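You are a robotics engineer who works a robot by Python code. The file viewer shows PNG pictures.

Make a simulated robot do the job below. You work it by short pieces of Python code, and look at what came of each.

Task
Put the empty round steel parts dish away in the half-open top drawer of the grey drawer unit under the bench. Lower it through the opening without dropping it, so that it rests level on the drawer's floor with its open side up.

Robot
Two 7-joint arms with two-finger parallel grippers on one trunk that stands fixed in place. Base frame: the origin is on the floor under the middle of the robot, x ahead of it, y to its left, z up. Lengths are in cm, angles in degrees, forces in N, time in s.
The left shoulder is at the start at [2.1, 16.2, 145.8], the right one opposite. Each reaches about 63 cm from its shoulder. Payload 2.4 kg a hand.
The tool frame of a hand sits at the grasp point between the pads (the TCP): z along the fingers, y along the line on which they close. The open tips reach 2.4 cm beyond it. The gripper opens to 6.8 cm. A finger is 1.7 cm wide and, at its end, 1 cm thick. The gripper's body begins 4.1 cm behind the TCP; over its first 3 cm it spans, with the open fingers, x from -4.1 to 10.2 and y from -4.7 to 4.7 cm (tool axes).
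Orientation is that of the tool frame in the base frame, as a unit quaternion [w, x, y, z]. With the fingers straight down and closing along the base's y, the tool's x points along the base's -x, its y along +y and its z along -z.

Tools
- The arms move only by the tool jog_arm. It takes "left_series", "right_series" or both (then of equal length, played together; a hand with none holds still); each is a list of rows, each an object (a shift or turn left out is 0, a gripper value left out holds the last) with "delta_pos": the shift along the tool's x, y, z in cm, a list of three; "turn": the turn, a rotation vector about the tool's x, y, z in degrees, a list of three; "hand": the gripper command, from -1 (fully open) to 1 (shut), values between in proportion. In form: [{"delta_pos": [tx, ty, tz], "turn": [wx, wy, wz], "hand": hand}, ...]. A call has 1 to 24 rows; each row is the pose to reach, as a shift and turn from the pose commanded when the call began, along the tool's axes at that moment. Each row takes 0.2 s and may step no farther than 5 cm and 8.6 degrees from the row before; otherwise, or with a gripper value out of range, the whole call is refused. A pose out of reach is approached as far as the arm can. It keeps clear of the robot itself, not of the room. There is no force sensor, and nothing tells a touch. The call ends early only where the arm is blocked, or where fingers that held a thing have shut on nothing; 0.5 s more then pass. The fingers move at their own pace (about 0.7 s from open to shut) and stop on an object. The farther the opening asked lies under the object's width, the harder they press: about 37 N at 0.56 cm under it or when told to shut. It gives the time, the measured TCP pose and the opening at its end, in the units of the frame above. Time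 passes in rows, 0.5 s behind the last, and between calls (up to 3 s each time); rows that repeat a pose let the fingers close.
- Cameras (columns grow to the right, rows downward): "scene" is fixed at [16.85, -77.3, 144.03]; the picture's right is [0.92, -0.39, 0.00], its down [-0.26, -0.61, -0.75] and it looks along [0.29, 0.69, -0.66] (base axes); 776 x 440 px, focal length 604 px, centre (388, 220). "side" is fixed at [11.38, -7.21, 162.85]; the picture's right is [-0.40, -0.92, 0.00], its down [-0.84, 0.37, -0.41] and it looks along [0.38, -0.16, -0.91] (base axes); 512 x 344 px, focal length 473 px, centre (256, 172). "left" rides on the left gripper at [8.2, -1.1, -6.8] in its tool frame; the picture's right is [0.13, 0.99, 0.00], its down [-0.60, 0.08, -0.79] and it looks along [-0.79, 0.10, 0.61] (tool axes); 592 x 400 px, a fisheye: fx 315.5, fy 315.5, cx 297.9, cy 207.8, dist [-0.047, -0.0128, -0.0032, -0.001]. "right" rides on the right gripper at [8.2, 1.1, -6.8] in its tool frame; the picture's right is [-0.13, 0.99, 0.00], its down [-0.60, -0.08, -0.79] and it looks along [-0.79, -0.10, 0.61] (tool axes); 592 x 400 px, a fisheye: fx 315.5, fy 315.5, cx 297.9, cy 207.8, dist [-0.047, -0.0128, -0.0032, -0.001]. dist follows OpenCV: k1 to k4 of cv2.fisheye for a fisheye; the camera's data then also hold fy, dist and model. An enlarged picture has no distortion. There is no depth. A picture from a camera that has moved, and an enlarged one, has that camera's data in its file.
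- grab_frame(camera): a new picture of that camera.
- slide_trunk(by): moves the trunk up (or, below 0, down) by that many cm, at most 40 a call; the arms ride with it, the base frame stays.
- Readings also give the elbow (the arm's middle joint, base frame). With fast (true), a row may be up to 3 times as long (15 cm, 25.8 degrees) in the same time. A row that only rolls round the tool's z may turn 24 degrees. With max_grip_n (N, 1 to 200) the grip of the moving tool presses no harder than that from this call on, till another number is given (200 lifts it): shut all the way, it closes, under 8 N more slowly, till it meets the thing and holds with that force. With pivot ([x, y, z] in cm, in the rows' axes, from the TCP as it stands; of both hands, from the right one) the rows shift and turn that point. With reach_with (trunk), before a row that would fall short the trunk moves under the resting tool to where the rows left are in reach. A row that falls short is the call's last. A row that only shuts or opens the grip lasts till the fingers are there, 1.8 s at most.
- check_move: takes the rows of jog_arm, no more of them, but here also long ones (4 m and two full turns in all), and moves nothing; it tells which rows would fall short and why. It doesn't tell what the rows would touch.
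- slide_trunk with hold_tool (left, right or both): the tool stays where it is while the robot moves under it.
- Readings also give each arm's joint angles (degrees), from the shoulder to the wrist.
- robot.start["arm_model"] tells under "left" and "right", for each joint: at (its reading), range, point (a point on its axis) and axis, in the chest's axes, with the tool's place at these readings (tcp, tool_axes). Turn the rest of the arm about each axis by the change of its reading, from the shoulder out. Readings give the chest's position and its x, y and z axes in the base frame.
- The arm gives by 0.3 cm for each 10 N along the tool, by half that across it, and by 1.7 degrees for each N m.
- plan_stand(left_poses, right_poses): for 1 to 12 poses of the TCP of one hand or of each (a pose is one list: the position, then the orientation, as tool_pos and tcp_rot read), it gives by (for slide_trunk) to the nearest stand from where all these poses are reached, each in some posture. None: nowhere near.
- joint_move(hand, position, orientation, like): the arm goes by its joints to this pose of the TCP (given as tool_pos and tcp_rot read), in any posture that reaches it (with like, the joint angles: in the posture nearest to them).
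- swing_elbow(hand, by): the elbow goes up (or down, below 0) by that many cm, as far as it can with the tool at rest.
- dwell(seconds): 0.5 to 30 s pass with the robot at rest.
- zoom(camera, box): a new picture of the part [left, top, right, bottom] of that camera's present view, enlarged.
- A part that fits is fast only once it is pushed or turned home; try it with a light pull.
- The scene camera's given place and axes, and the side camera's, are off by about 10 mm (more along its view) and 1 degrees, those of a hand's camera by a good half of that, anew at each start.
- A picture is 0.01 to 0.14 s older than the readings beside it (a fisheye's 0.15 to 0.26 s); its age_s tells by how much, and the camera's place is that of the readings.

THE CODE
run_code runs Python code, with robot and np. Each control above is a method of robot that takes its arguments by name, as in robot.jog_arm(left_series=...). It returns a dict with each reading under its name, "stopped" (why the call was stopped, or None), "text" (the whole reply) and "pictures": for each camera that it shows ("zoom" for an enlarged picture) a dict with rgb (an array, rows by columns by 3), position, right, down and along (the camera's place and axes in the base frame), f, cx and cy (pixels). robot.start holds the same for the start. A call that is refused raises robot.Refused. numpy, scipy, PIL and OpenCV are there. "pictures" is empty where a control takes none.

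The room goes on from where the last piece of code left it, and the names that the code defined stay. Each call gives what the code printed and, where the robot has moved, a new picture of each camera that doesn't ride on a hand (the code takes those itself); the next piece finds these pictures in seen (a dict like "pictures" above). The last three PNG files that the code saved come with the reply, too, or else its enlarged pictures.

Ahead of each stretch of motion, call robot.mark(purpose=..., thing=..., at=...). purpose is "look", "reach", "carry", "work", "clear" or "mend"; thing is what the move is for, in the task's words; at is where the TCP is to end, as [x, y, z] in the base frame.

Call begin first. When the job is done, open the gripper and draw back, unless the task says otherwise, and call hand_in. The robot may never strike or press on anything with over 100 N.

Request:
begin()

```text
The code runs in /workdir/runs/start0.
t: 0.0
left_tool_pos: [22.92, -1.58, 108.53]
left_tcp_rot: [0.005, -0.001, 1.0, 0.004]
left_width: 6.77
left_joint angles: [10.5, -1.0, -48.5, 95.3, 6.1, -103.1, 49.6]
left_elbow: [8.09, 14.05, 122.66]
right_tool_pos: [18.73, -26.53, 106.89]
right_tcp_rot: [0.001, 0.0, 1.0, -0.003]
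right_width: 6.82
right_joint angles: [-21.0, 51.8, -11.6, 111.7, 42.0, -75.0, 24.7]
right_elbow: [-1.05, -34.75, 130.69]
trunk travel left (down, up): [-67.1, 17.8]
chest position: [0.3, 1.28, 145.91]
chest axes: [[1.0, -0.0003, -0.0056], [0.0002, 1.0, -0.0085], [0.0056, 0.0085, 0.9999]]
at 0 s; pictures: scene, side
```

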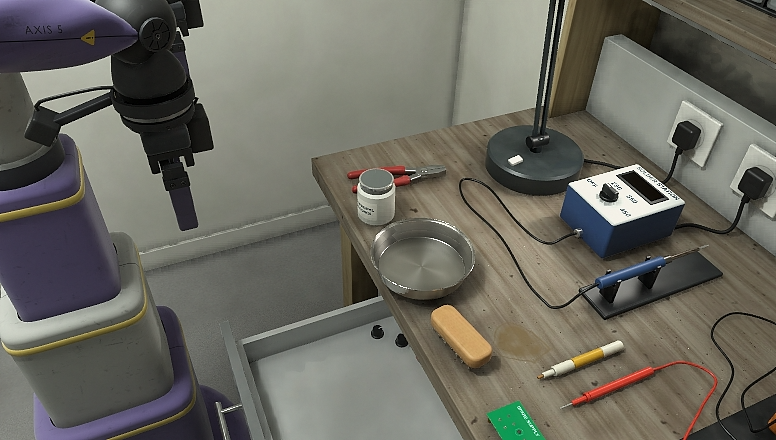

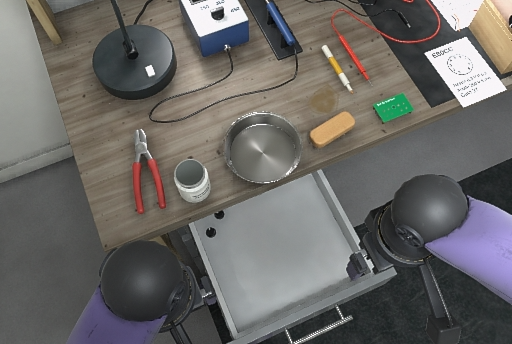

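```python
from PIL import Image
print(robot.start.keys())
print(robot.start['text'])
print(robot.start['arm_model'])
P={}
for c in ['scene','side','left','right']:
    r=robot.grab_frame(camera=c)
    P[c]=r['pictures'][c]
    print(c,{k:v for k,v in P[c].items() if k!='rgb'})
for c in ['left','right']:
    Image.fromarray(P[c]['rgb']).resize((1184,800),Image.LANCZOS).save(c+'.png')
Image.fromarray(P['side']['rgb']).resize((1536,1032),Image.LANCZOS).save('side3.png')
```

```text
dict_keys(['stopped', 'text', 't', 'left_tool_pos', 'left_tcp_rot', 'left_width', 'left_joint angles', 'left_elbow', 'right_tool_pos', 'right_tcp_rot', 'right_width', 'right_joint angles', 'right_elbow', 'trunk travel left (down, up)', 'chest position', 'chest axes', 'pictures', 'arm_model'])
t: 0.0
left_tool_pos: [22.92, -1.58, 108.53]
left_tcp_rot: [0.005, -0.001, 1.0, 0.004]
left_width: 6.77
left_joint angles: [10.5, -1.0, -48.5, 95.3, 6.1, -103.1, 49.6]
left_elbow: [8.09, 14.05, 122.66]
right_tool_pos: [18.73, -26.53, 106.89]
right_tcp_rot: [0.001, 0.0, 1.0, -0.003]
right_width: 6.82
right_joint angles: [-21.0, 51.8, -11.6, 111.7, 42.0, -75.0, 24.7]
right_elbow: [-1.05, -34.75, 130.69]
trunk travel left (down, up): [-67.1, 17.8]
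chest position: [0.3, 1.28, 145.91]
chest axes: [[1.0, -0.0003, -0.0056], [0.0002, 1.0, -0.0085], [0.0056, 0.0085, 0.9999]]
{'left': {'at': [10.5, -0.98, -48.52, 95.31, 6.07, -103.13, 49.62], 'range': [[-66.0, 170.0], [-23.0, 147.0], [-147.0, 147.0], [2.0, 144.0], [-164.0, 164.0], [-115.0, 115.0], [-172.0, 172.0]], 'point': [[1.8, 8.87, -0.01], [1.8, 14.98, 0.05], [3.12, 14.92, -7.01], [7.89, 12.81, -23.13], [12.97, 7.33, -24.12], [22.42, -3.87, -20.85], [22.51, -3.73, -26.34]], 'axis': [[0.0, -1.0, -0.0085], [0.983, -0.0015, 0.1836], [-0.1836, 0.0087, 0.983], [-0.7385, -0.6612, -0.132], [-0.629, 0.7461, -0.2183], [-0.7601, -0.6492, -0.029], [-0.0162, -0.0257, 0.9995]], 'slides': [False, False, False, False, False, False, False], 'tcp': [22.69, -3.45, -37.44], 'tool_axes': [[-0.9999, -0.002, -0.0163], [-0.0024, 0.9997, 0.0256], [0.0162, 0.0257, -0.9995]]}, 'right': {'at': [-21.03, 51.81, -11.59, 111.68, 42.03, -75.0, 24.72], 'range': [[-66.0, 170.0], [-23.0, 147.0], [-147.0, 147.0], [2.0, 144.0], [-164.0, 164.0], [-115.0, 115.0], [-172.0, 172.0]], 'point': [[1.8, -11.35, -0.18], [1.8, -17.47, -0.23], [0.22, -23.07, -4.42], [-1.24, -35.81, -15.5], [5.27, -34.71, -19.14], [18.47, -28.58, -22.83], [18.52, -28.5, -28.33]], 'axis': [[0.0, -1.0, -0.0085], [-0.9338, -0.0031, 0.3577], [-0.2211, -0.781, -0.5841], [0.463, -0.6112, 0.642], [0.8793, 0.408, -0.2458], [0.4187, -0.9081, -0.0094], [0.0083, 0.0142, -0.9999]], 'slides': [False, False, False, False, False, False, False], 'tcp': [18.61, -28.35, -39.43], 'tool_axes': [[-1.0, -0.0005, -0.0083], [-0.0006, 0.9999, 0.0142], [0.0083, 0.0142, -0.9999]]}}
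scene {'position': array([ 16.85, -77.3 , 144.03]), 'right': array([ 0.9222, -0.3867,  0.    ]), 'down': array([-0.2567, -0.6123, -0.7478]), 'along': array([ 0.2891,  0.6896, -0.6639]), 'f': 604.4, 'cx': 388.0, 'cy': 220.0, 'age_s': 0.031}
side {'position': array([ 11.38,  -7.21, 162.85]), 'right': array([-0.4023, -0.9155,  0.    ]), 'down': array([-0.8352,  0.367 , -0.4096]), 'along': array([ 0.375 , -0.1648, -0.9123]), 'f': 472.6, 'cx': 256.0, 'cy': 172.0, 'age_s': 0.022}
left {'position': array([ 14.59,  -2.73, 115.17]), 'right': array([-0.1321,  0.9912,  0.0082]), 'down': array([0.5956, 0.0727, 0.8   ]), 'along': array([ 0.7923,  0.1105, -0.6   ]), 'f': 315.5, 'cx': 297.9, 'cy': 207.8, 'fy': 315.5, 'dist': array([-0.047 , -0.0128, -0.0032, -0.001 ]), 'model': 'fisheye', 'age_s': 0.182}
right {'position': array([ 10.53, -25.47, 113.68]), 'right': array([ 0.1273,  0.9919, -0.0027]), 'down': array([ 0.6036, -0.0752,  0.7938]), 'along': array([ 0.7871, -0.1027, -0.6082]), 'f': 315.5, 'cx': 297.9, 'cy': 207.8, 'fy': 315.5, 'dist': array([-0.047 , -0.0128, -0.0032, -0.001 ]), 'model': 'fisheye', 'age_s': 0.239}
at 0 s; pictures: left.png, right.png, side3.png
```

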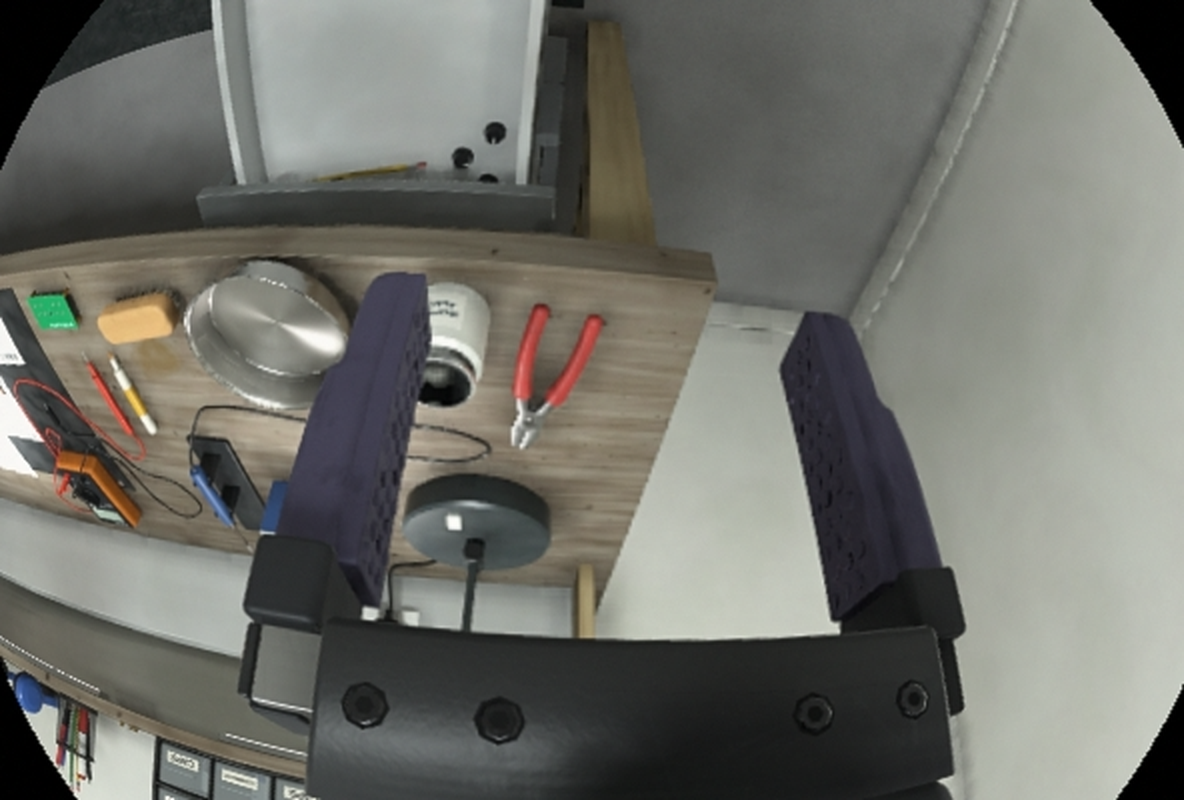

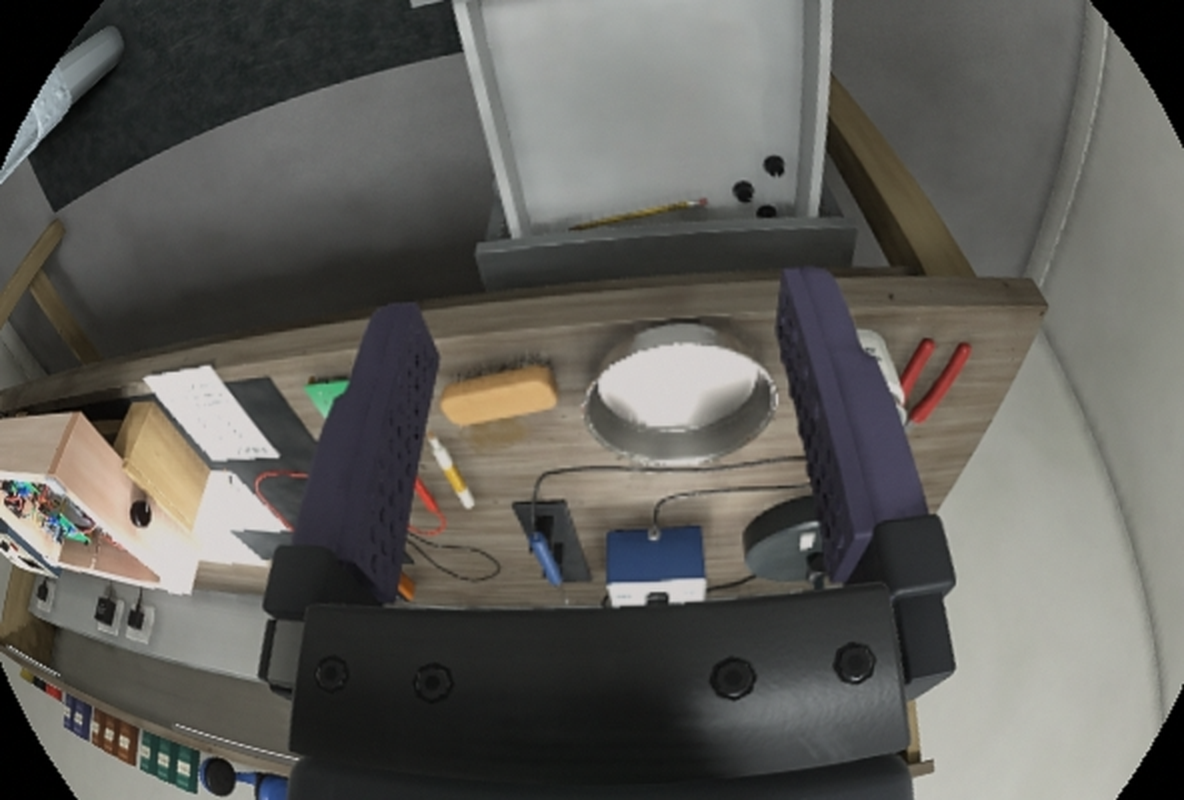

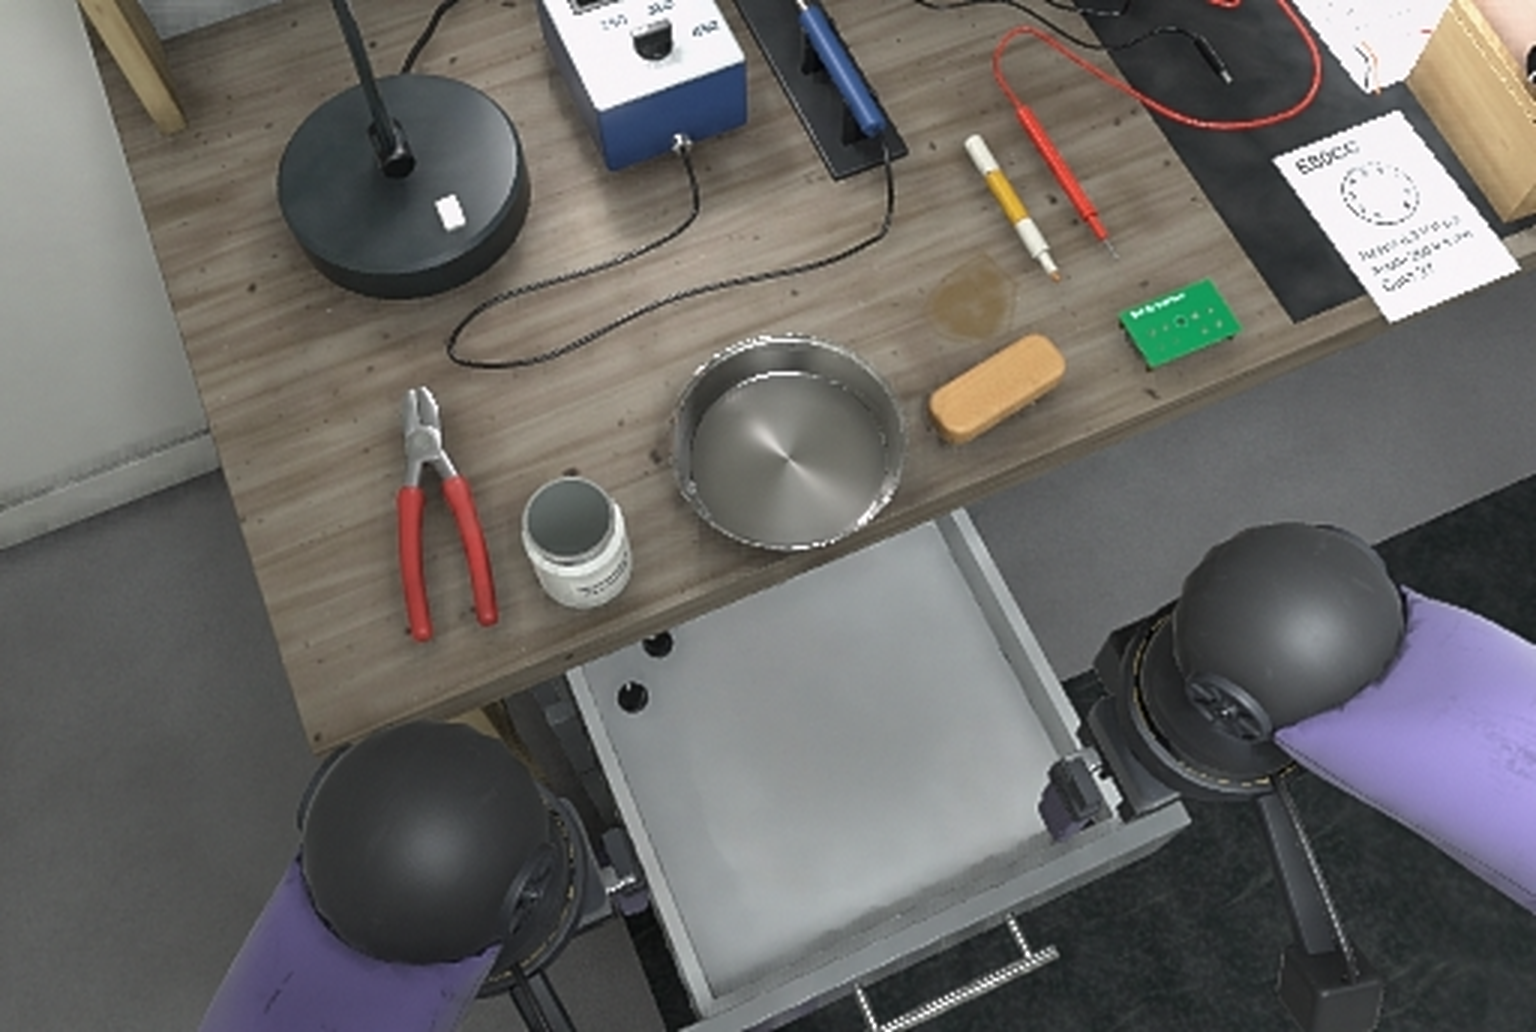

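```python
Z={}
def zoom(name,c,box,save=True):
    r=robot.zoom(camera=c,box=box)
    p=r['pictures']['zoom']; Z[name]=p
    print(name,p['rgb'].shape,{k:v for k,v in p.items() if k!='rgb'})
    if save: Image.fromarray(p['rgb']).save(name+'.png')
    return p
zoom('sc_dish','scene',[350,195,500,315])
zoom('sd_dish','side',[205,100,320,195])
zoom('r_dish','right',[275,145,405,245])
```

```text
sc_dish (440, 776, 3) {'position': array([ 16.85, -77.3 , 144.03]), 'right': array([ 0.9222, -0.3867,  0.    ]), 'down': array([-0.2567, -0.6123, -0.7478]), 'along': array([ 0.2891,  0.6896, -0.6639]), 'f': 2216.3, 'cx': 252.3, 'cy': 91.7, 'age_s': 0.031}
sd_dish (344, 512, 3) {'position': array([ 11.38,  -7.21, 162.85]), 'right': array([-0.4023, -0.9155,  0.    ]), 'down': array([-0.8352,  0.367 , -0.4096]), 'along': array([ 0.375 , -0.1648, -0.9123]), 'f': 1711.2, 'cx': 232.5, 'cy': 260.7, 'age_s': 0.022}
r_dish (592, 592, 3) {'position': array([ 10.53, -25.47, 113.68]), 'right': array([ 0.1273,  0.9919, -0.0027]), 'down': array([ 0.6036, -0.0752,  0.7938]), 'along': array([ 0.7871, -0.1027, -0.6082]), 'f': 1361.8, 'cx': 100.2, 'cy': 355.4, 'age_s': 0.239}
at 0 s; pictures: sc_dish.png, sd_dish.png, r_dish.png
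```

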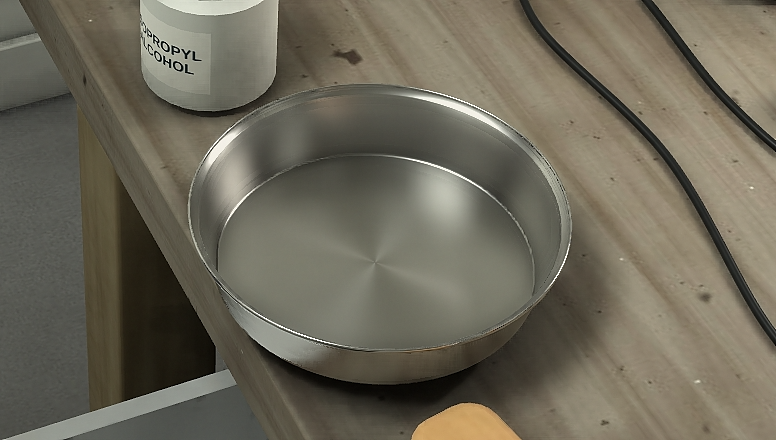

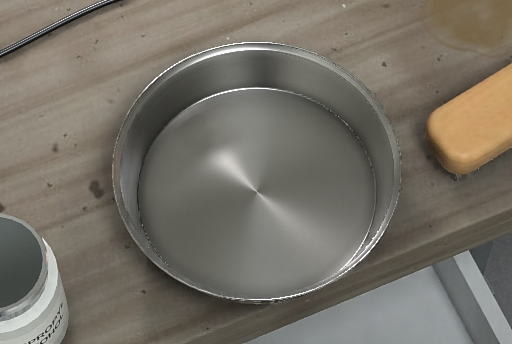

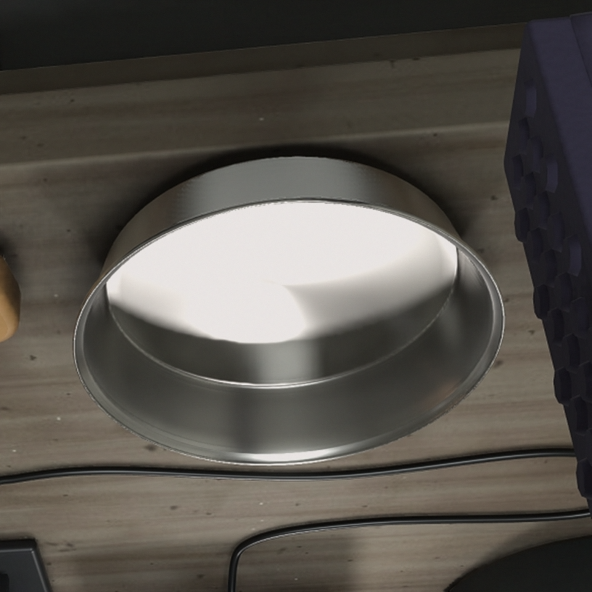

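```python
zoom('sc_dr','scene',[200,280,480,440])
zoom('sd_dr','side',[165,160,425,344])
zoom('r_dr','right',[200,0,440,150])
```

```text
sc_dr (440, 776, 3) {'position': array([ 16.85, -77.3 , 144.03]), 'right': array([ 0.9222, -0.3867,  0.    ]), 'down': array([-0.2567, -0.6123, -0.7478]), 'along': array([ 0.2891,  0.6896, -0.6639]), 'f': 1662.2, 'cx': 520.0, 'cy': -165.0, 'age_s': 0.031}
sd_dr (344, 512, 3) {'position': array([ 11.38,  -7.21, 162.85]), 'right': array([-0.4023, -0.9155,  0.    ]), 'down': array([-0.8352,  0.367 , -0.4096]), 'along': array([ 0.375 , -0.1648, -0.9123]), 'f': 883.5, 'cx': 183.1, 'cy': 22.4, 'age_s': 0.022}
r_dr (592, 592, 3) {'position': array([ 10.53, -25.47, 113.68]), 'right': array([ 0.1273,  0.9919, -0.0027]), 'down': array([ 0.6036, -0.0752,  0.7938]), 'along': array([ 0.7871, -0.1027, -0.6082]), 'f': 582.4, 'cx': 231.7, 'cy': 613.3, 'age_s': 0.239}
at 0 s; pictures: sc_dr.png, sd_dr.png, r_dr.png
```

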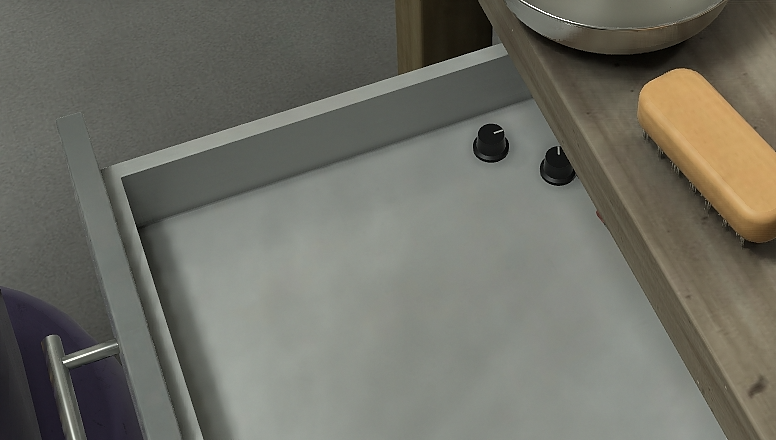

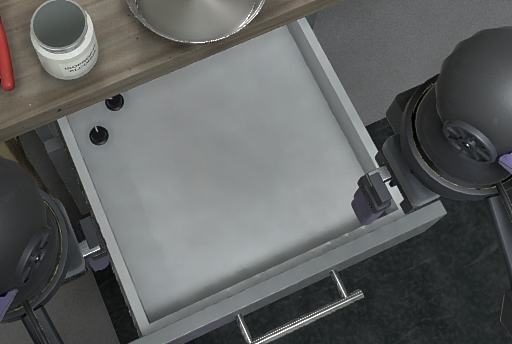

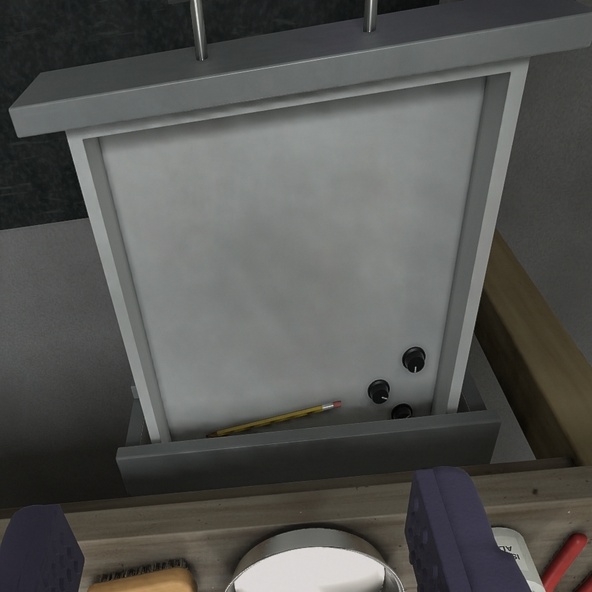

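```python
zoom('l_dr','left',[90,0,300,130])
zoom('l_dish','left',[80,115,260,215])
Image.fromarray(P['scene']['rgb']).resize((1552,880),Image.LANCZOS).save('scene2.png')
```

```text
l_dr (592, 592, 3) {'position': array([ 14.59,  -2.73, 115.17]), 'right': array([-0.1321,  0.9912,  0.0082]), 'down': array([0.5956, 0.0727, 0.8   ]), 'along': array([ 0.7923,  0.1105, -0.6   ]), 'f': 540.2, 'cx': 587.5, 'cy': 657.7, 'age_s': 0.182}
l_dish (592, 592, 3) {'position': array([ 14.59,  -2.73, 115.17]), 'right': array([-0.1321,  0.9912,  0.0082]), 'down': array([0.5956, 0.0727, 0.8   ]), 'along': array([ 0.7923,  0.1105, -0.6   ]), 'f': 755.0, 'cx': 682.9, 'cy': 430.4, 'age_s': 0.182}
at 0 s; pictures: l_dr.png, l_dish.png, scene2.png
```

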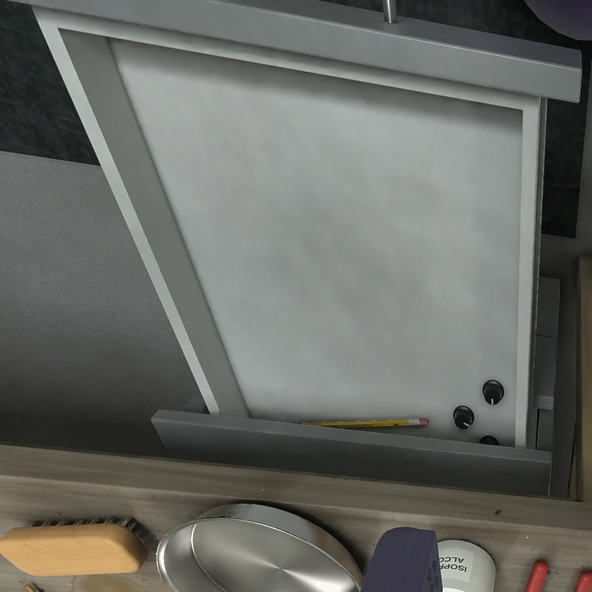

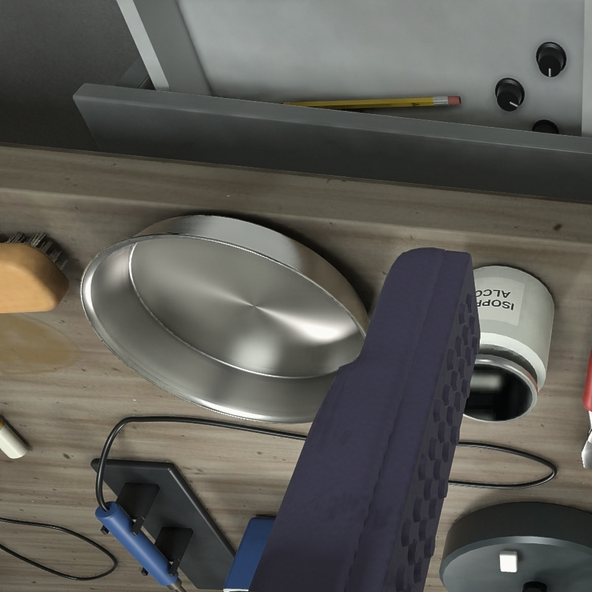

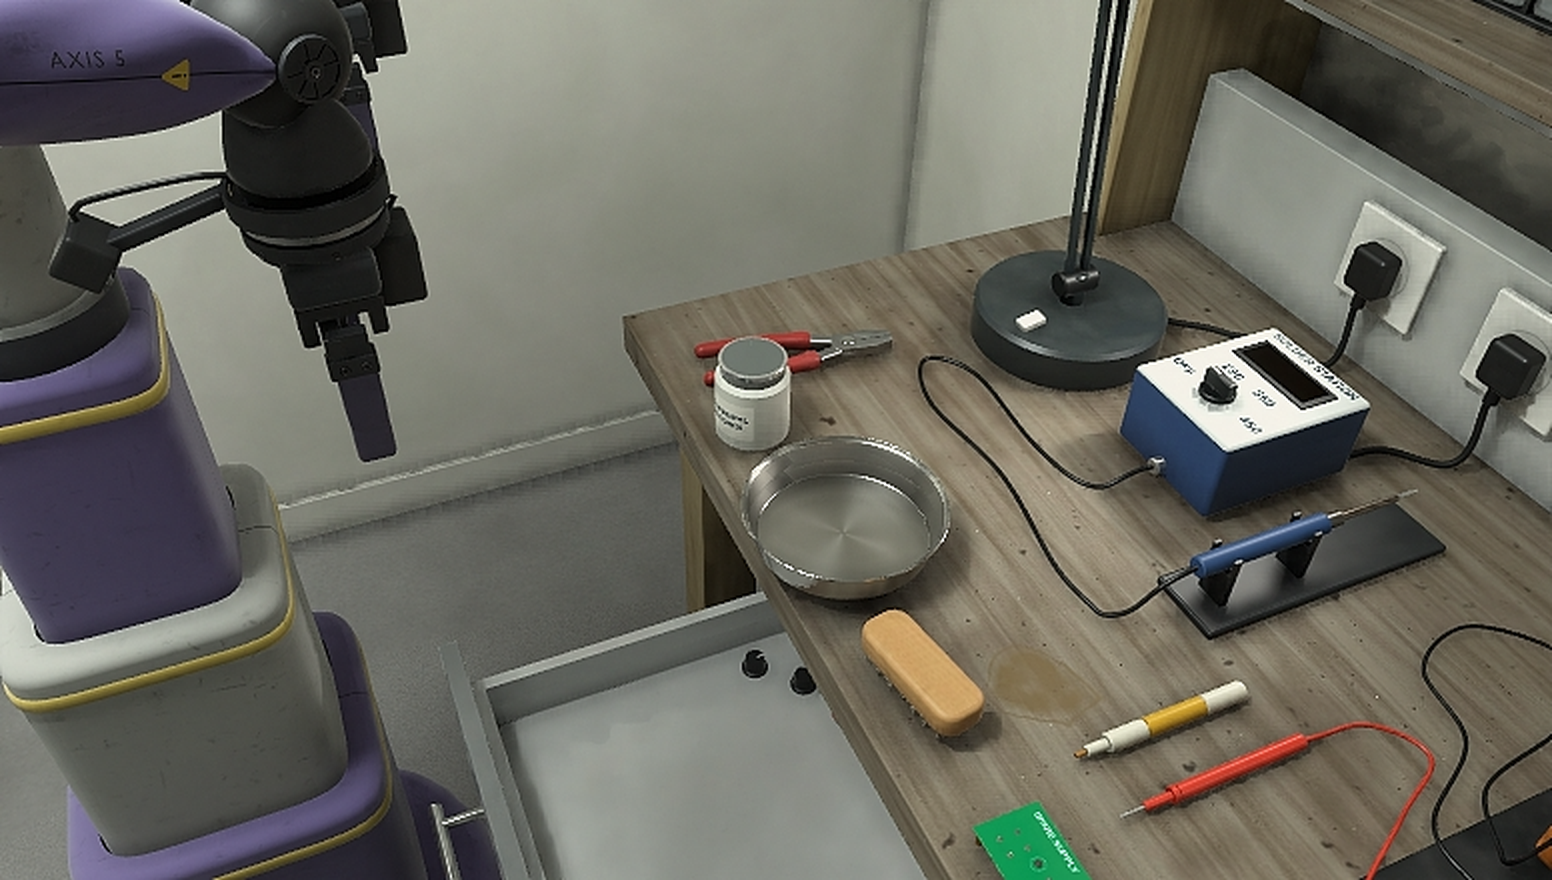

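```python
import cv2
from scipy.spatial.transform import Rotation as Rot
from scipy.optimize import least_squares
def camray(p,uv):
    u,v=uv
    if p.get('model')=='fisheye':
        K=np.array([[p['f'],0,p['cx']],[0,p['fy'],p['cy']],[0,0,1]])
        x=cv2.fisheye.undistortPoints(np.array([[[u,v]]],float),K,np.array(p['dist']))[0,0]
        d=np.array([x[0],x[1],1])
    else: d=np.array([(u-p['cx'])/p['f'],(v-p['cy'])/p['f'],1])
    return d/np.linalg.norm(d)
def Rc(p): return np.array([p['right'],p['down'],p['along']]).T
def ray(p,uv): 
    d=Rc(p)@camray(p,uv); return np.array(p['position'],float),d/np.linalg.norm(d)
def tri(rs):
    A=np.zeros((3,3));b=np.zeros(3)
    for o,d in rs:
        M=np.eye(3)-np.outer(d,d);A+=M;b+=M@o
    x=np.linalg.solve(A,b)
    return x,[round(float(np.linalg.norm(np.cross(x-o,d))),2) for o,d in rs]
def proj(p,X):
    X=np.atleast_2d(X); c=(X-p['position'])@Rc(p)
    if p.get('model')=='fisheye':
        r=np.hypot(c[:,0],c[:,1]);th=np.arctan2(r,c[:,2]);k=p['dist']
        td=th*(1+k[0]*th**2+k[1]*th**4+k[2]*th**6+k[3]*th**8)
        return np.c_[p['cx']+p['f']*td*c[:,0]/r,p['cy']+p['fy']*td*c[:,1]/r]
    return np.c_[p['cx']+p['f']*c[:,0]/c[:,2],p['cy']+p['f']*c[:,1]/c[:,2]]
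V=dict(P);V.update(Z)
obs={
'dishc':{'sc_dish':(376,263),'sd_dish':(257,191),'l_dish':(253,304)},
'knob1':{'sc_dr':(490,133),'sd_dr':(98,134),'r_dr':(415,365),'l_dish':(550,66)},
'knob2':{'sc_dr':(558,155),'r_dr':(379,397),'l_dish':(509,101)},
'inFL':{'sc_dr':(122,178),'r_dr':(511,72),'l_dr':(524,109),'sd_dr':(148,323)},
'inFR':{'r_dr':(82,139),'l_dr':(62,28)},
'panLo':{'sc_dr':(57,118),'l_dr':(582,68)},
'panLi':{'sc_dr':(81,112),'l_dr':(579,102)},
'panRo':{'r_dr':(9,109),'sd_dr':(447,211)},
'panRi':{'r_dr':(18,137),'sd_dr':(440,200)},
'eraser':{'r_dr':(341,404),'l_dish':(461,100),'sc_dr':(598,213)},
'corner':{'scene':(312,158.5),'side':(105.3,251),'left':(357.5,141.5),'right':(523,154)},
'switch':{'scene':(515.5,159.5),'side':(150,70.3),'l_dish':(508,562),'right':(404,270.5)},
'unitR':{'r_dr':(117,459),'l_dr':(151,419)},
'unitL':{'r_dr':(501,421),'l_dr':(551,463)},
'flFR':{'r_dr':(101,138),'l_dr':(108,38)},
}
for k,o in obs.items():
    x,e=tri([ray(V[c],uv) for c,uv in o.items()]);print(k,x.round(2),e)
```

```text
dishc [ 46.34 -23.62  82.98] [2.18, 1.14, 1.57]
knob1 [ 45.3  -10.11  54.49] [2.99, 0.85, 0.8, 2.05]
knob2 [ 48.6  -13.36  54.25] [2.72, 1.08, 2.12]
inFL [21.49 -7.01 57.32] [3.07, 1.03, 1.73, 0.83]
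inFR [ 23.19 -39.47  54.7 ] [0.3, 0.3]
panLo [17.83 -2.22 58.86] [2.25, 2.25]
panLi [19.44 -2.27 58.92] [2.33, 2.33]
panRo [ 18.42 -40.8   67.89] [0.6, 0.6]
panRi [ 19.86 -41.    67.23] [0.55, 0.55]
eraser [ 49.78 -17.59  52.83] [1.08, 2.17, 2.93]
corner [40.22  8.07 82.64] [2.46, 0.85, 1.43, 1.18]
switch [ 69.42 -10.29  86.66] [2.25, 1.32, 1.58, 0.69]
unitR [ 50.44 -43.8   60.22] [0.46, 0.46]
unitL [51.32 -1.6  59.09] [0.23, 0.23]
flFR [ 24.02 -38.75  50.68] [0.14, 0.14]
at 0 s; pictures: none, as the robot has not moved
```

```python
zoom('sc_grip','scene',[120,110,260,240])
zoom('sd_grip','side',[330,225,420,290])
zoom('sd_gripL','side',[165,255,250,315])
```

```text
sc_grip (440, 776, 3) {'position': array([ 16.85, -77.3 , 144.03]), 'right': array([ 0.9222, -0.3867,  0.    ]), 'down': array([-0.2567, -0.6123, -0.7478]), 'along': array([ 0.2891,  0.6896, -0.6639]), 'f': 2045.8, 'cx': 1058.2, 'cy': 372.3, 'age_s': 0.031}
sd_grip (344, 512, 3) {'position': array([ 11.38,  -7.21, 162.85]), 'right': array([-0.4023, -0.9155,  0.    ]), 'down': array([-0.8352,  0.367 , -0.4096]), 'along': array([ 0.375 , -0.1648, -0.9123]), 'f': 2501.0, 'cx': -373.8, 'cy': -280.5, 'age_s': 0.022}
sd_gripL (344, 512, 3) {'position': array([ 11.38,  -7.21, 162.85]), 'right': array([-0.4023, -0.9155,  0.    ]), 'down': array([-0.8352,  0.367 , -0.4096]), 'along': array([ 0.375 , -0.1648, -0.9123]), 'f': 2709.4, 'cx': 534.1, 'cy': -475.9, 'age_s': 0.022}
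at 0 s; pictures: sc_grip.png, sd_grip.png, sd_gripL.png
```

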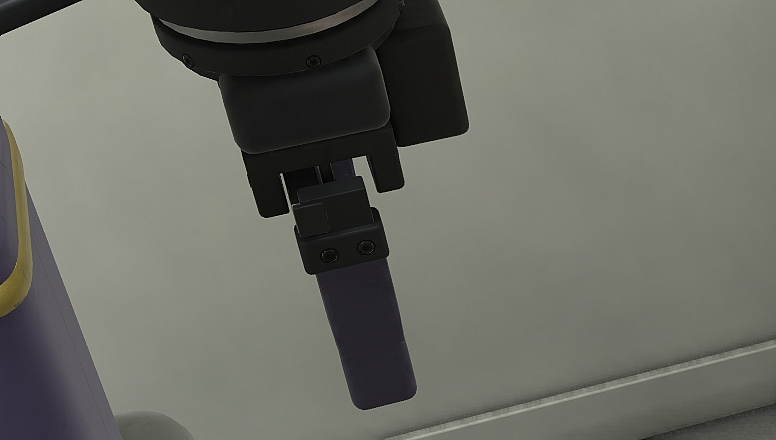

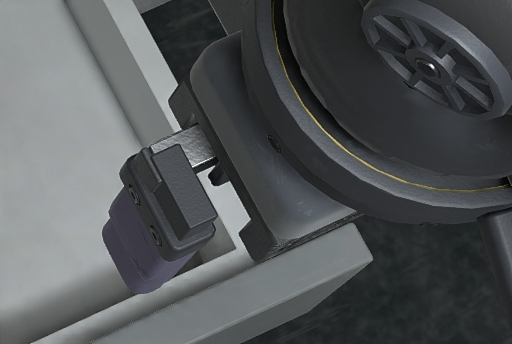

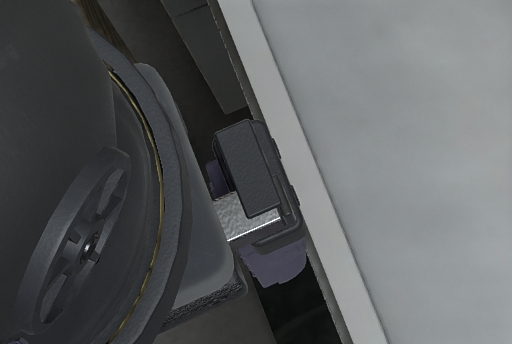

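```python
zoom('sc_b1','scene',[300,120,560,260])
zoom('sd_b1','side',[85,120,255,260])
zoom('l_b1','left',[200,90,380,280])
```

```text
sc_b1 (440, 776, 3) {'position': array([ 16.85, -77.3 , 144.03]), 'right': array([ 0.9222, -0.3867,  0.    ]), 'down': array([-0.2567, -0.6123, -0.7478]), 'along': array([ 0.2891,  0.6896, -0.6639]), 'f': 1804.0, 'cx': 262.6, 'cy': 309.5, 'age_s': 0.031}
sd_b1 (344, 512, 3) {'position': array([ 11.38,  -7.21, 162.85]), 'right': array([-0.4023, -0.9155,  0.    ]), 'down': array([-0.8352,  0.367 , -0.4096]), 'along': array([ 0.375 , -0.1648, -0.9123]), 'f': 1161.2, 'cx': 467.3, 'cy': 127.8, 'age_s': 0.022}
l_b1 (592, 592, 3) {'position': array([ 14.59,  -2.73, 115.17]), 'right': array([-0.1321,  0.9912,  0.0082]), 'down': array([0.5956, 0.0727, 0.8   ]), 'along': array([ 0.7923,  0.1105, -0.6   ]), 'f': 904.5, 'cx': 322.4, 'cy': 372.0, 'age_s': 0.182}
at 0 s; pictures: sc_b1.png, sd_b1.png, l_b1.png
```

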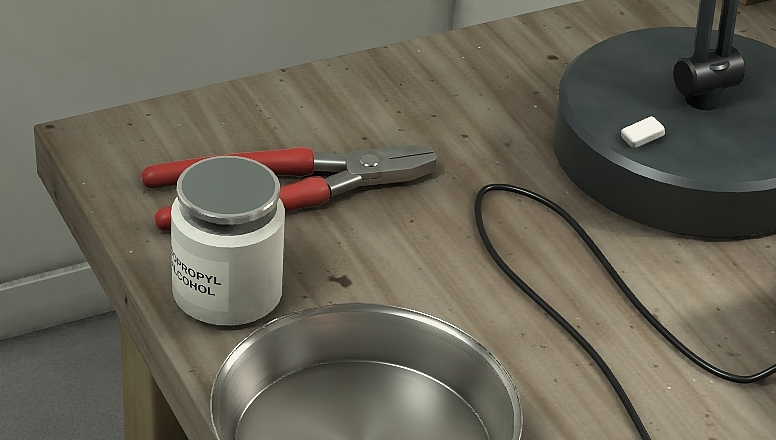

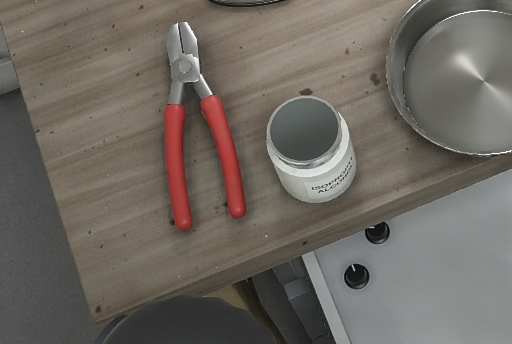

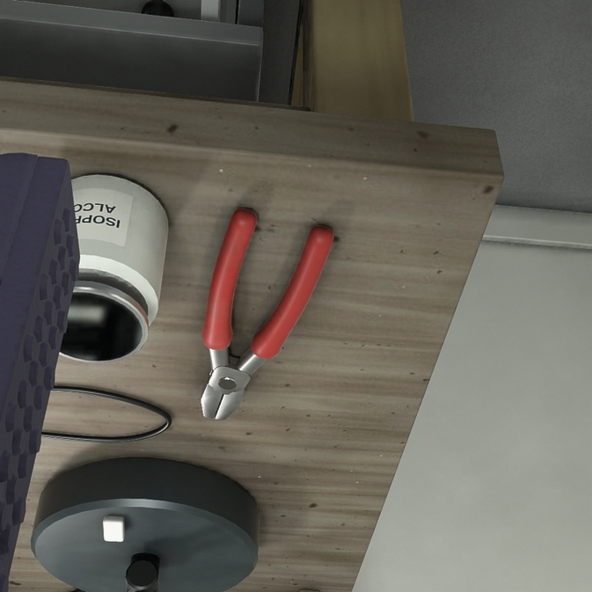

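```python
zoom('sc_b2','scene',[440,260,740,440])
zoom('sd_b2','side',[265,30,435,160])
zoom('l_b2','left',[10,125,140,265])
```

```text
sc_b2 (440, 776, 3) {'position': array([ 16.85, -77.3 , 144.03]), 'right': array([ 0.9222, -0.3867,  0.    ]), 'down': array([-0.2567, -0.6123, -0.7478]), 'along': array([ 0.2891,  0.6896, -0.6639]), 'f': 1477.5, 'cx': -105.8, 'cy': -97.8, 'age_s': 0.031}
sd_b2 (344, 512, 3) {'position': array([ 11.38,  -7.21, 162.85]), 'right': array([-0.4023, -0.9155,  0.    ]), 'down': array([-0.8352,  0.367 , -0.4096]), 'along': array([ 0.375 , -0.1648, -0.9123]), 'f': 1250.5, 'cx': 7.3, 'cy': 375.8, 'age_s': 0.022}
l_b2 (592, 592, 3) {'position': array([ 14.59,  -2.73, 115.17]), 'right': array([-0.1321,  0.9912,  0.0082]), 'down': array([0.5956, 0.0727, 0.8   ]), 'along': array([ 0.7923,  0.1105, -0.6   ]), 'f': 591.3, 'cx': 920.4, 'cy': 339.9, 'age_s': 0.182}
at 0 s; pictures: sc_b2.png, sd_b2.png, l_b2.png
```

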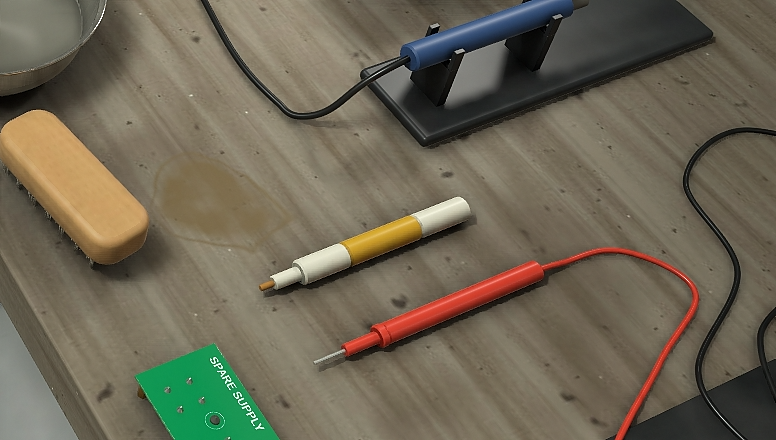

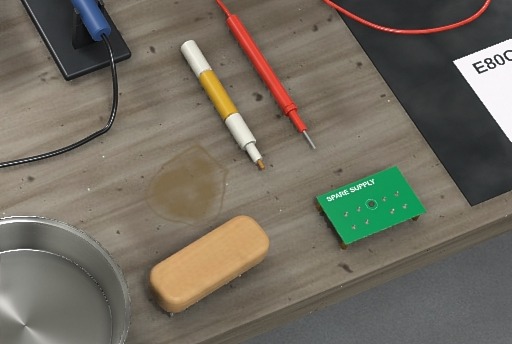

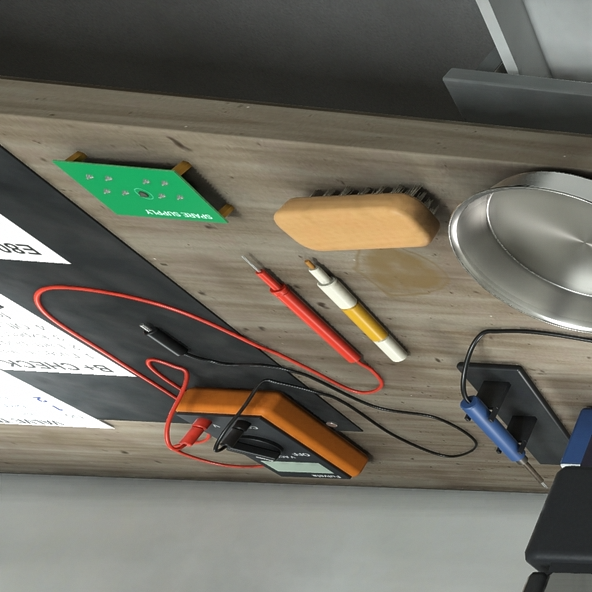

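```python
zoom('r_b2','right',[195,150,355,305])
zoom('r_b1','right',[400,110,540,240])
zoom('r_b3','right',[255,65,405,135])
```

```text
r_b2 (592, 592, 3) {'position': array([ 10.53, -25.47, 113.68]), 'right': array([ 0.1273,  0.9919, -0.0027]), 'down': array([ 0.6036, -0.0752,  0.7938]), 'along': array([ 0.7871, -0.1027, -0.6082]), 'f': 1087.9, 'cx': 384.7, 'cy': 219.3, 'age_s': 0.239}
r_b1 (592, 592, 3) {'position': array([ 10.53, -25.47, 113.68]), 'right': array([ 0.1273,  0.9919, -0.0027]), 'down': array([ 0.6036, -0.0752,  0.7938]), 'along': array([ 0.7871, -0.1027, -0.6082]), 'f': 788.3, 'cx': -267.1, 'cy': 415.4, 'age_s': 0.239}
r_b3 (592, 592, 3) {'position': array([ 10.53, -25.47, 113.68]), 'right': array([ 0.1273,  0.9919, -0.0027]), 'down': array([ 0.6036, -0.0752,  0.7938]), 'along': array([ 0.7871, -0.1027, -0.6082]), 'f': 1099.6, 'cx': 163.9, 'cy': 711.2, 'age_s': 0.239}
at 0 s; pictures: r_b2.png, r_b1.png, r_b3.png
```

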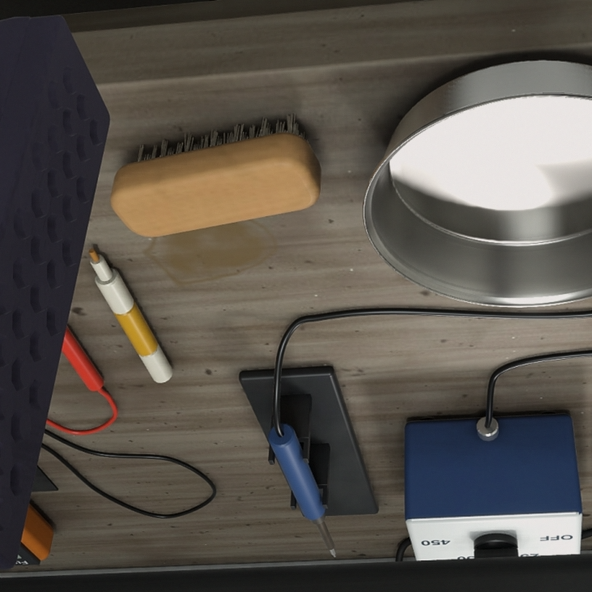

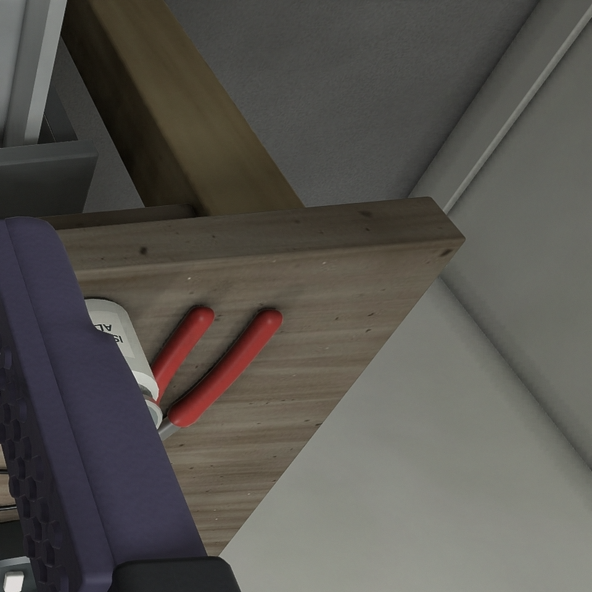

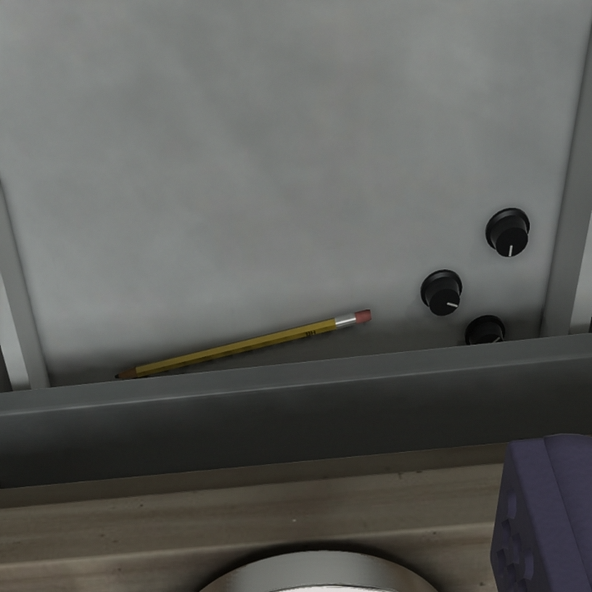

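```python
V.update(Z)
def camof(n):
    return {'sc':'scene','sd':'side','l':'left','r':'right'}.get(n.split('_')[0],n)
obs.update({
'corner':{'sc_b1':(34,125),'sd_b1':(94,322),'l_b1':(504,175),'r_b1':(465,239)},
'knot':{'sc_b1':(50,126),'sd_b1':(99,309),'l_b1':(488,190),'r_b1':(446,253)},
'sp1':{'sd_b1':(238,237),'l_b1':(221,171),'r_b1':(189,278),'sc_b1':(129,251)},
'sp2':{'sd_b1':(153,264),'l_b1':(361,183),'r_b1':(324,262)},
'sp3':{'sd_b2':(103,171),'r_b2':(294,285)},
'sp4':{'sd_b2':(88,188),'r_b2':(323,268)},
'eknot':{'sc_b1':(125,301),'sd_b1':(305,243),'l_b1':(172,129),'r_b1':(143,251)},
'pivot':{'sc_b1':(370,159),'sd_b1':(185,65),'l_b1':(228,384)},
'switch':{'sc_b1':(643,128),'l_b1':(114,530),'r_b1':(14,582),'side':(150,70.3)},
'pen':{'sc_b2':(261,288),'sd_b2':(263,168),'l_b2':(307,261),'r_b2':(92,249)},
'probe':{'sc_b2':(315,363),'sd_b2':(314,148),'l_b2':(243,256)},
'pcb1':{'sc_b2':(135,376),'sd_b2':(345,245),'l_b2':(172,170)},
'pcb2':{'sc_b2':(216,344),'sd_b2':(317,197),'l_b2':(228,223)},
'pcb3':{'sd_b2':(426,211),'l_b2':(53,160)},
'pcb4':{'sd_b2':(397,165),'l_b2':(117,214)},
'st1':{'sc_b2':(361,70),'sd_b2':(67,78),'r_b2':(332,367),'l_b2':(520,366)},
'st2':{'sc_b2':(423,141),'sd_b2':(131,56),'r_b2':(240,373),'l_b2':(458,364)},
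'knob1':{'sc_dr':(490,133),'sd_b1':(356,273),'r_b3':(511,241),'l_dish':(550,66)},
'knob2':{'sc_dr':(558,155),'r_b3':(444,302),'l_dish':(509,101)},
'eraser':{'r_b3':(371,316),'l_dish':(461,100),'sc_dr':(598,213)},
'panRo':{'r_dr':(9,109),'sd_grip':(373,259)},
'panRi':{'r_dr':(18,137),'sd_grip':(353,222)},
'inFR':{'r_dr':(82,139),'l_dr':(62,28),'sd_grip':(236,248)},
'stain':{'sc_b1':(341,280),'sd_b1':(306,92)},
'lid':{'sc_b1':(228,185),'sd_b1':(304,129)},
})
planes={'bench':['corner','knot','sp1','sp2','sp3','sp4','stain'],'pcb':['pcb1','pcb2','pcb3','pcb4'],'st':['st1','st2'],'in':['inFL','inFR'],'pan':['panLo','panLi','panRo','panRi'],'unit':['unitR','unitL'],'knob':['knob1','knob2']}
names=list(obs);cams=['scene','side','left','right']
X0=np.array([tri([ray(V[c],uv) for c,uv in obs[k].items()])[0] for k in names])
def corr(p,c6):
    q=dict(p);R=Rot.from_rotvec(np.radians(c6[3:])).as_matrix()@Rc(p)
    q['position']=np.array(p['position'])+c6[:3];q['right'],q['down'],q['along']=R.T;return q
def res(x,show=False):
    C={c:x[6*i:6*i+6] for i,c in enumerate(cams)};X=dict(zip(names,x[24:].reshape(-1,3)))
    W={n:corr(V[n],C[camof(n)]) for n in V}
    r=[]
    for k in names:
        for n,uv in obs[k].items():
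            e=proj(W[n],X[k])[0]-uv;r+=list(e/1.2)
            if show and np.abs(e).max()>2:print(k,n,e.round(1))
    for pl,ks in planes.items():
        z=np.array([X[k][2] for k in ks]);r+=list((z-z.mean())/0.05)
    for c in cams:
        s=1 if c in('scene','side') else .55
        r+=list(C[c][:3]/(0.8*s))+list(C[c][3:]/(0.8*s))
    e=proj(W['sc_grip'],np.array([18.73,-30.7,104.55]))[0]-(387,404);r+=list(e/6)
    if show:print('grip',e, proj(W['sd_grip'],np.array([18.73,-22.3,104.55])))
    return np.array(r)
s=least_squares(res,np.r_[np.zeros(24),X0.ravel()],loss='soft_l1')
res(s.x,True);C={c:s.x[6*i:6*i+6] for i,c in enumerate(cams)};X=dict(zip(names,s.x[24:].reshape(-1,3)))
for c in C:print(c,C[c].round(2))
sd=np.sqrt(np.diag(np.linalg.inv(s.jac.T@s.jac)))[24:].reshape(-1,3)
for k,e in zip(names,sd):print(k,X[k].round(2),e.round(2))
W={n:corr(V[n],C[camof(n)]) for n in V}
```

```text
inFR l_dr [-2.5  0. ]
eraser sc_dr [ 1.6 -3.1]
flFR r_dr [ 0.1 -3.9]
sp1 sd_b1 [26.9 -1.1]
sp2 sd_b1 [22.6  8.8]
sp2 l_b1 [5.  0.1]
sp2 r_b1 [-0.8  4.2]
sp3 sd_b2 [17.1 -5.9]
sp4 sd_b2 [18.4 -1.2]
st1 r_b2 [-0.3  2.2]
grip [2.36300741 2.15174788] [[115.72418826 251.32642952]]
scene [ 1.36 -0.91 -0.11  0.36 -1.23 -0.78]
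side [ 0.26 -0.77  0.19  1.11 -0.11  0.29]
left [ 0.21 -0.14 -0.61  0.07  0.55 -0.29]
right [-0.16  0.2  -0.03 -0.15 -0.04  0.32]
dishc [ 48.47 -23.69  81.48] [0.39 0.37 0.44]
knob1 [47.68 -9.27 51.45] [0.51 0.45 0.75]
knob2 [ 51.29 -12.9   51.45] [0.54 0.45 0.75]
inFL [22.76 -6.16 55.13] [0.37 0.42 0.67]
inFR [ 22.79 -39.17  55.11] [0.35 0.39 0.68]
panLo [19.79 -2.01 57.99] [0.37 0.44 0.64]
panLi [21.45 -2.06 57.98] [0.37 0.44 0.64]
panRo [ 19.8  -43.34  57.99] [0.34 0.4  0.64]
panRi [ 21.48 -43.36  57.99] [0.34 0.4  0.64]
eraser [ 52.45 -17.32  50.13] [0.56 0.44 0.8 ]
corner [42.55  9.92 80.44] [0.42 0.52 0.47]
switch [72.79 -9.72 84.95] [0.63 0.49 0.52]
unitR [ 49.57 -43.28  60.61] [0.53 0.49 0.72]
unitL [49.65 -1.98 60.6 ] [0.56 0.5  0.72]
flFR [ 23.54 -38.47  50.88] [0.4  0.41 0.83]
knot [43.41  9.38 80.48] [0.43 0.52 0.47]
sp1 [43.74 -3.69 80.46] [0.39 0.42 0.47]
sp2 [43.7   3.33 80.46] [0.42 0.48 0.47]
sp3 [ 58.6  -36.24  80.47] [0.57 0.45 0.47]
sp4 [ 57.25 -34.43  80.47] [0.51 0.42 0.47]
eknot [42.53 -6.17 79.19] [0.38 0.41 0.47]
pivot [59.14 -2.64 81.77] [0.52 0.48 0.5 ]
pen [ 53.6  -45.98  80.93] [0.45 0.41 0.47]
probe [ 53.62 -50.55  80.87] [0.46 0.43 0.48]
pcb1 [ 44.84 -48.15  81.62] [0.38 0.39 0.46]
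pcb2 [ 49.38 -48.16  81.61] [0.42 0.41 0.46]
pcb3 [ 44.89 -55.02  81.62] [0.41 0.45 0.46]
pcb4 [ 49.37 -55.12  81.62] [0.45 0.46 0.46]
st1 [ 67.53 -35.7   80.77] [0.58 0.44 0.52]
st2 [ 67.47 -41.37  80.78] [0.58 0.45 0.52]
stain [ 53.59 -10.6   80.47] [0.46 0.42 0.47]
lid [47.32 -9.28 87.83] [0.39 0.41 0.42]
at 0 s; pictures: none, as the robot has not moved
```

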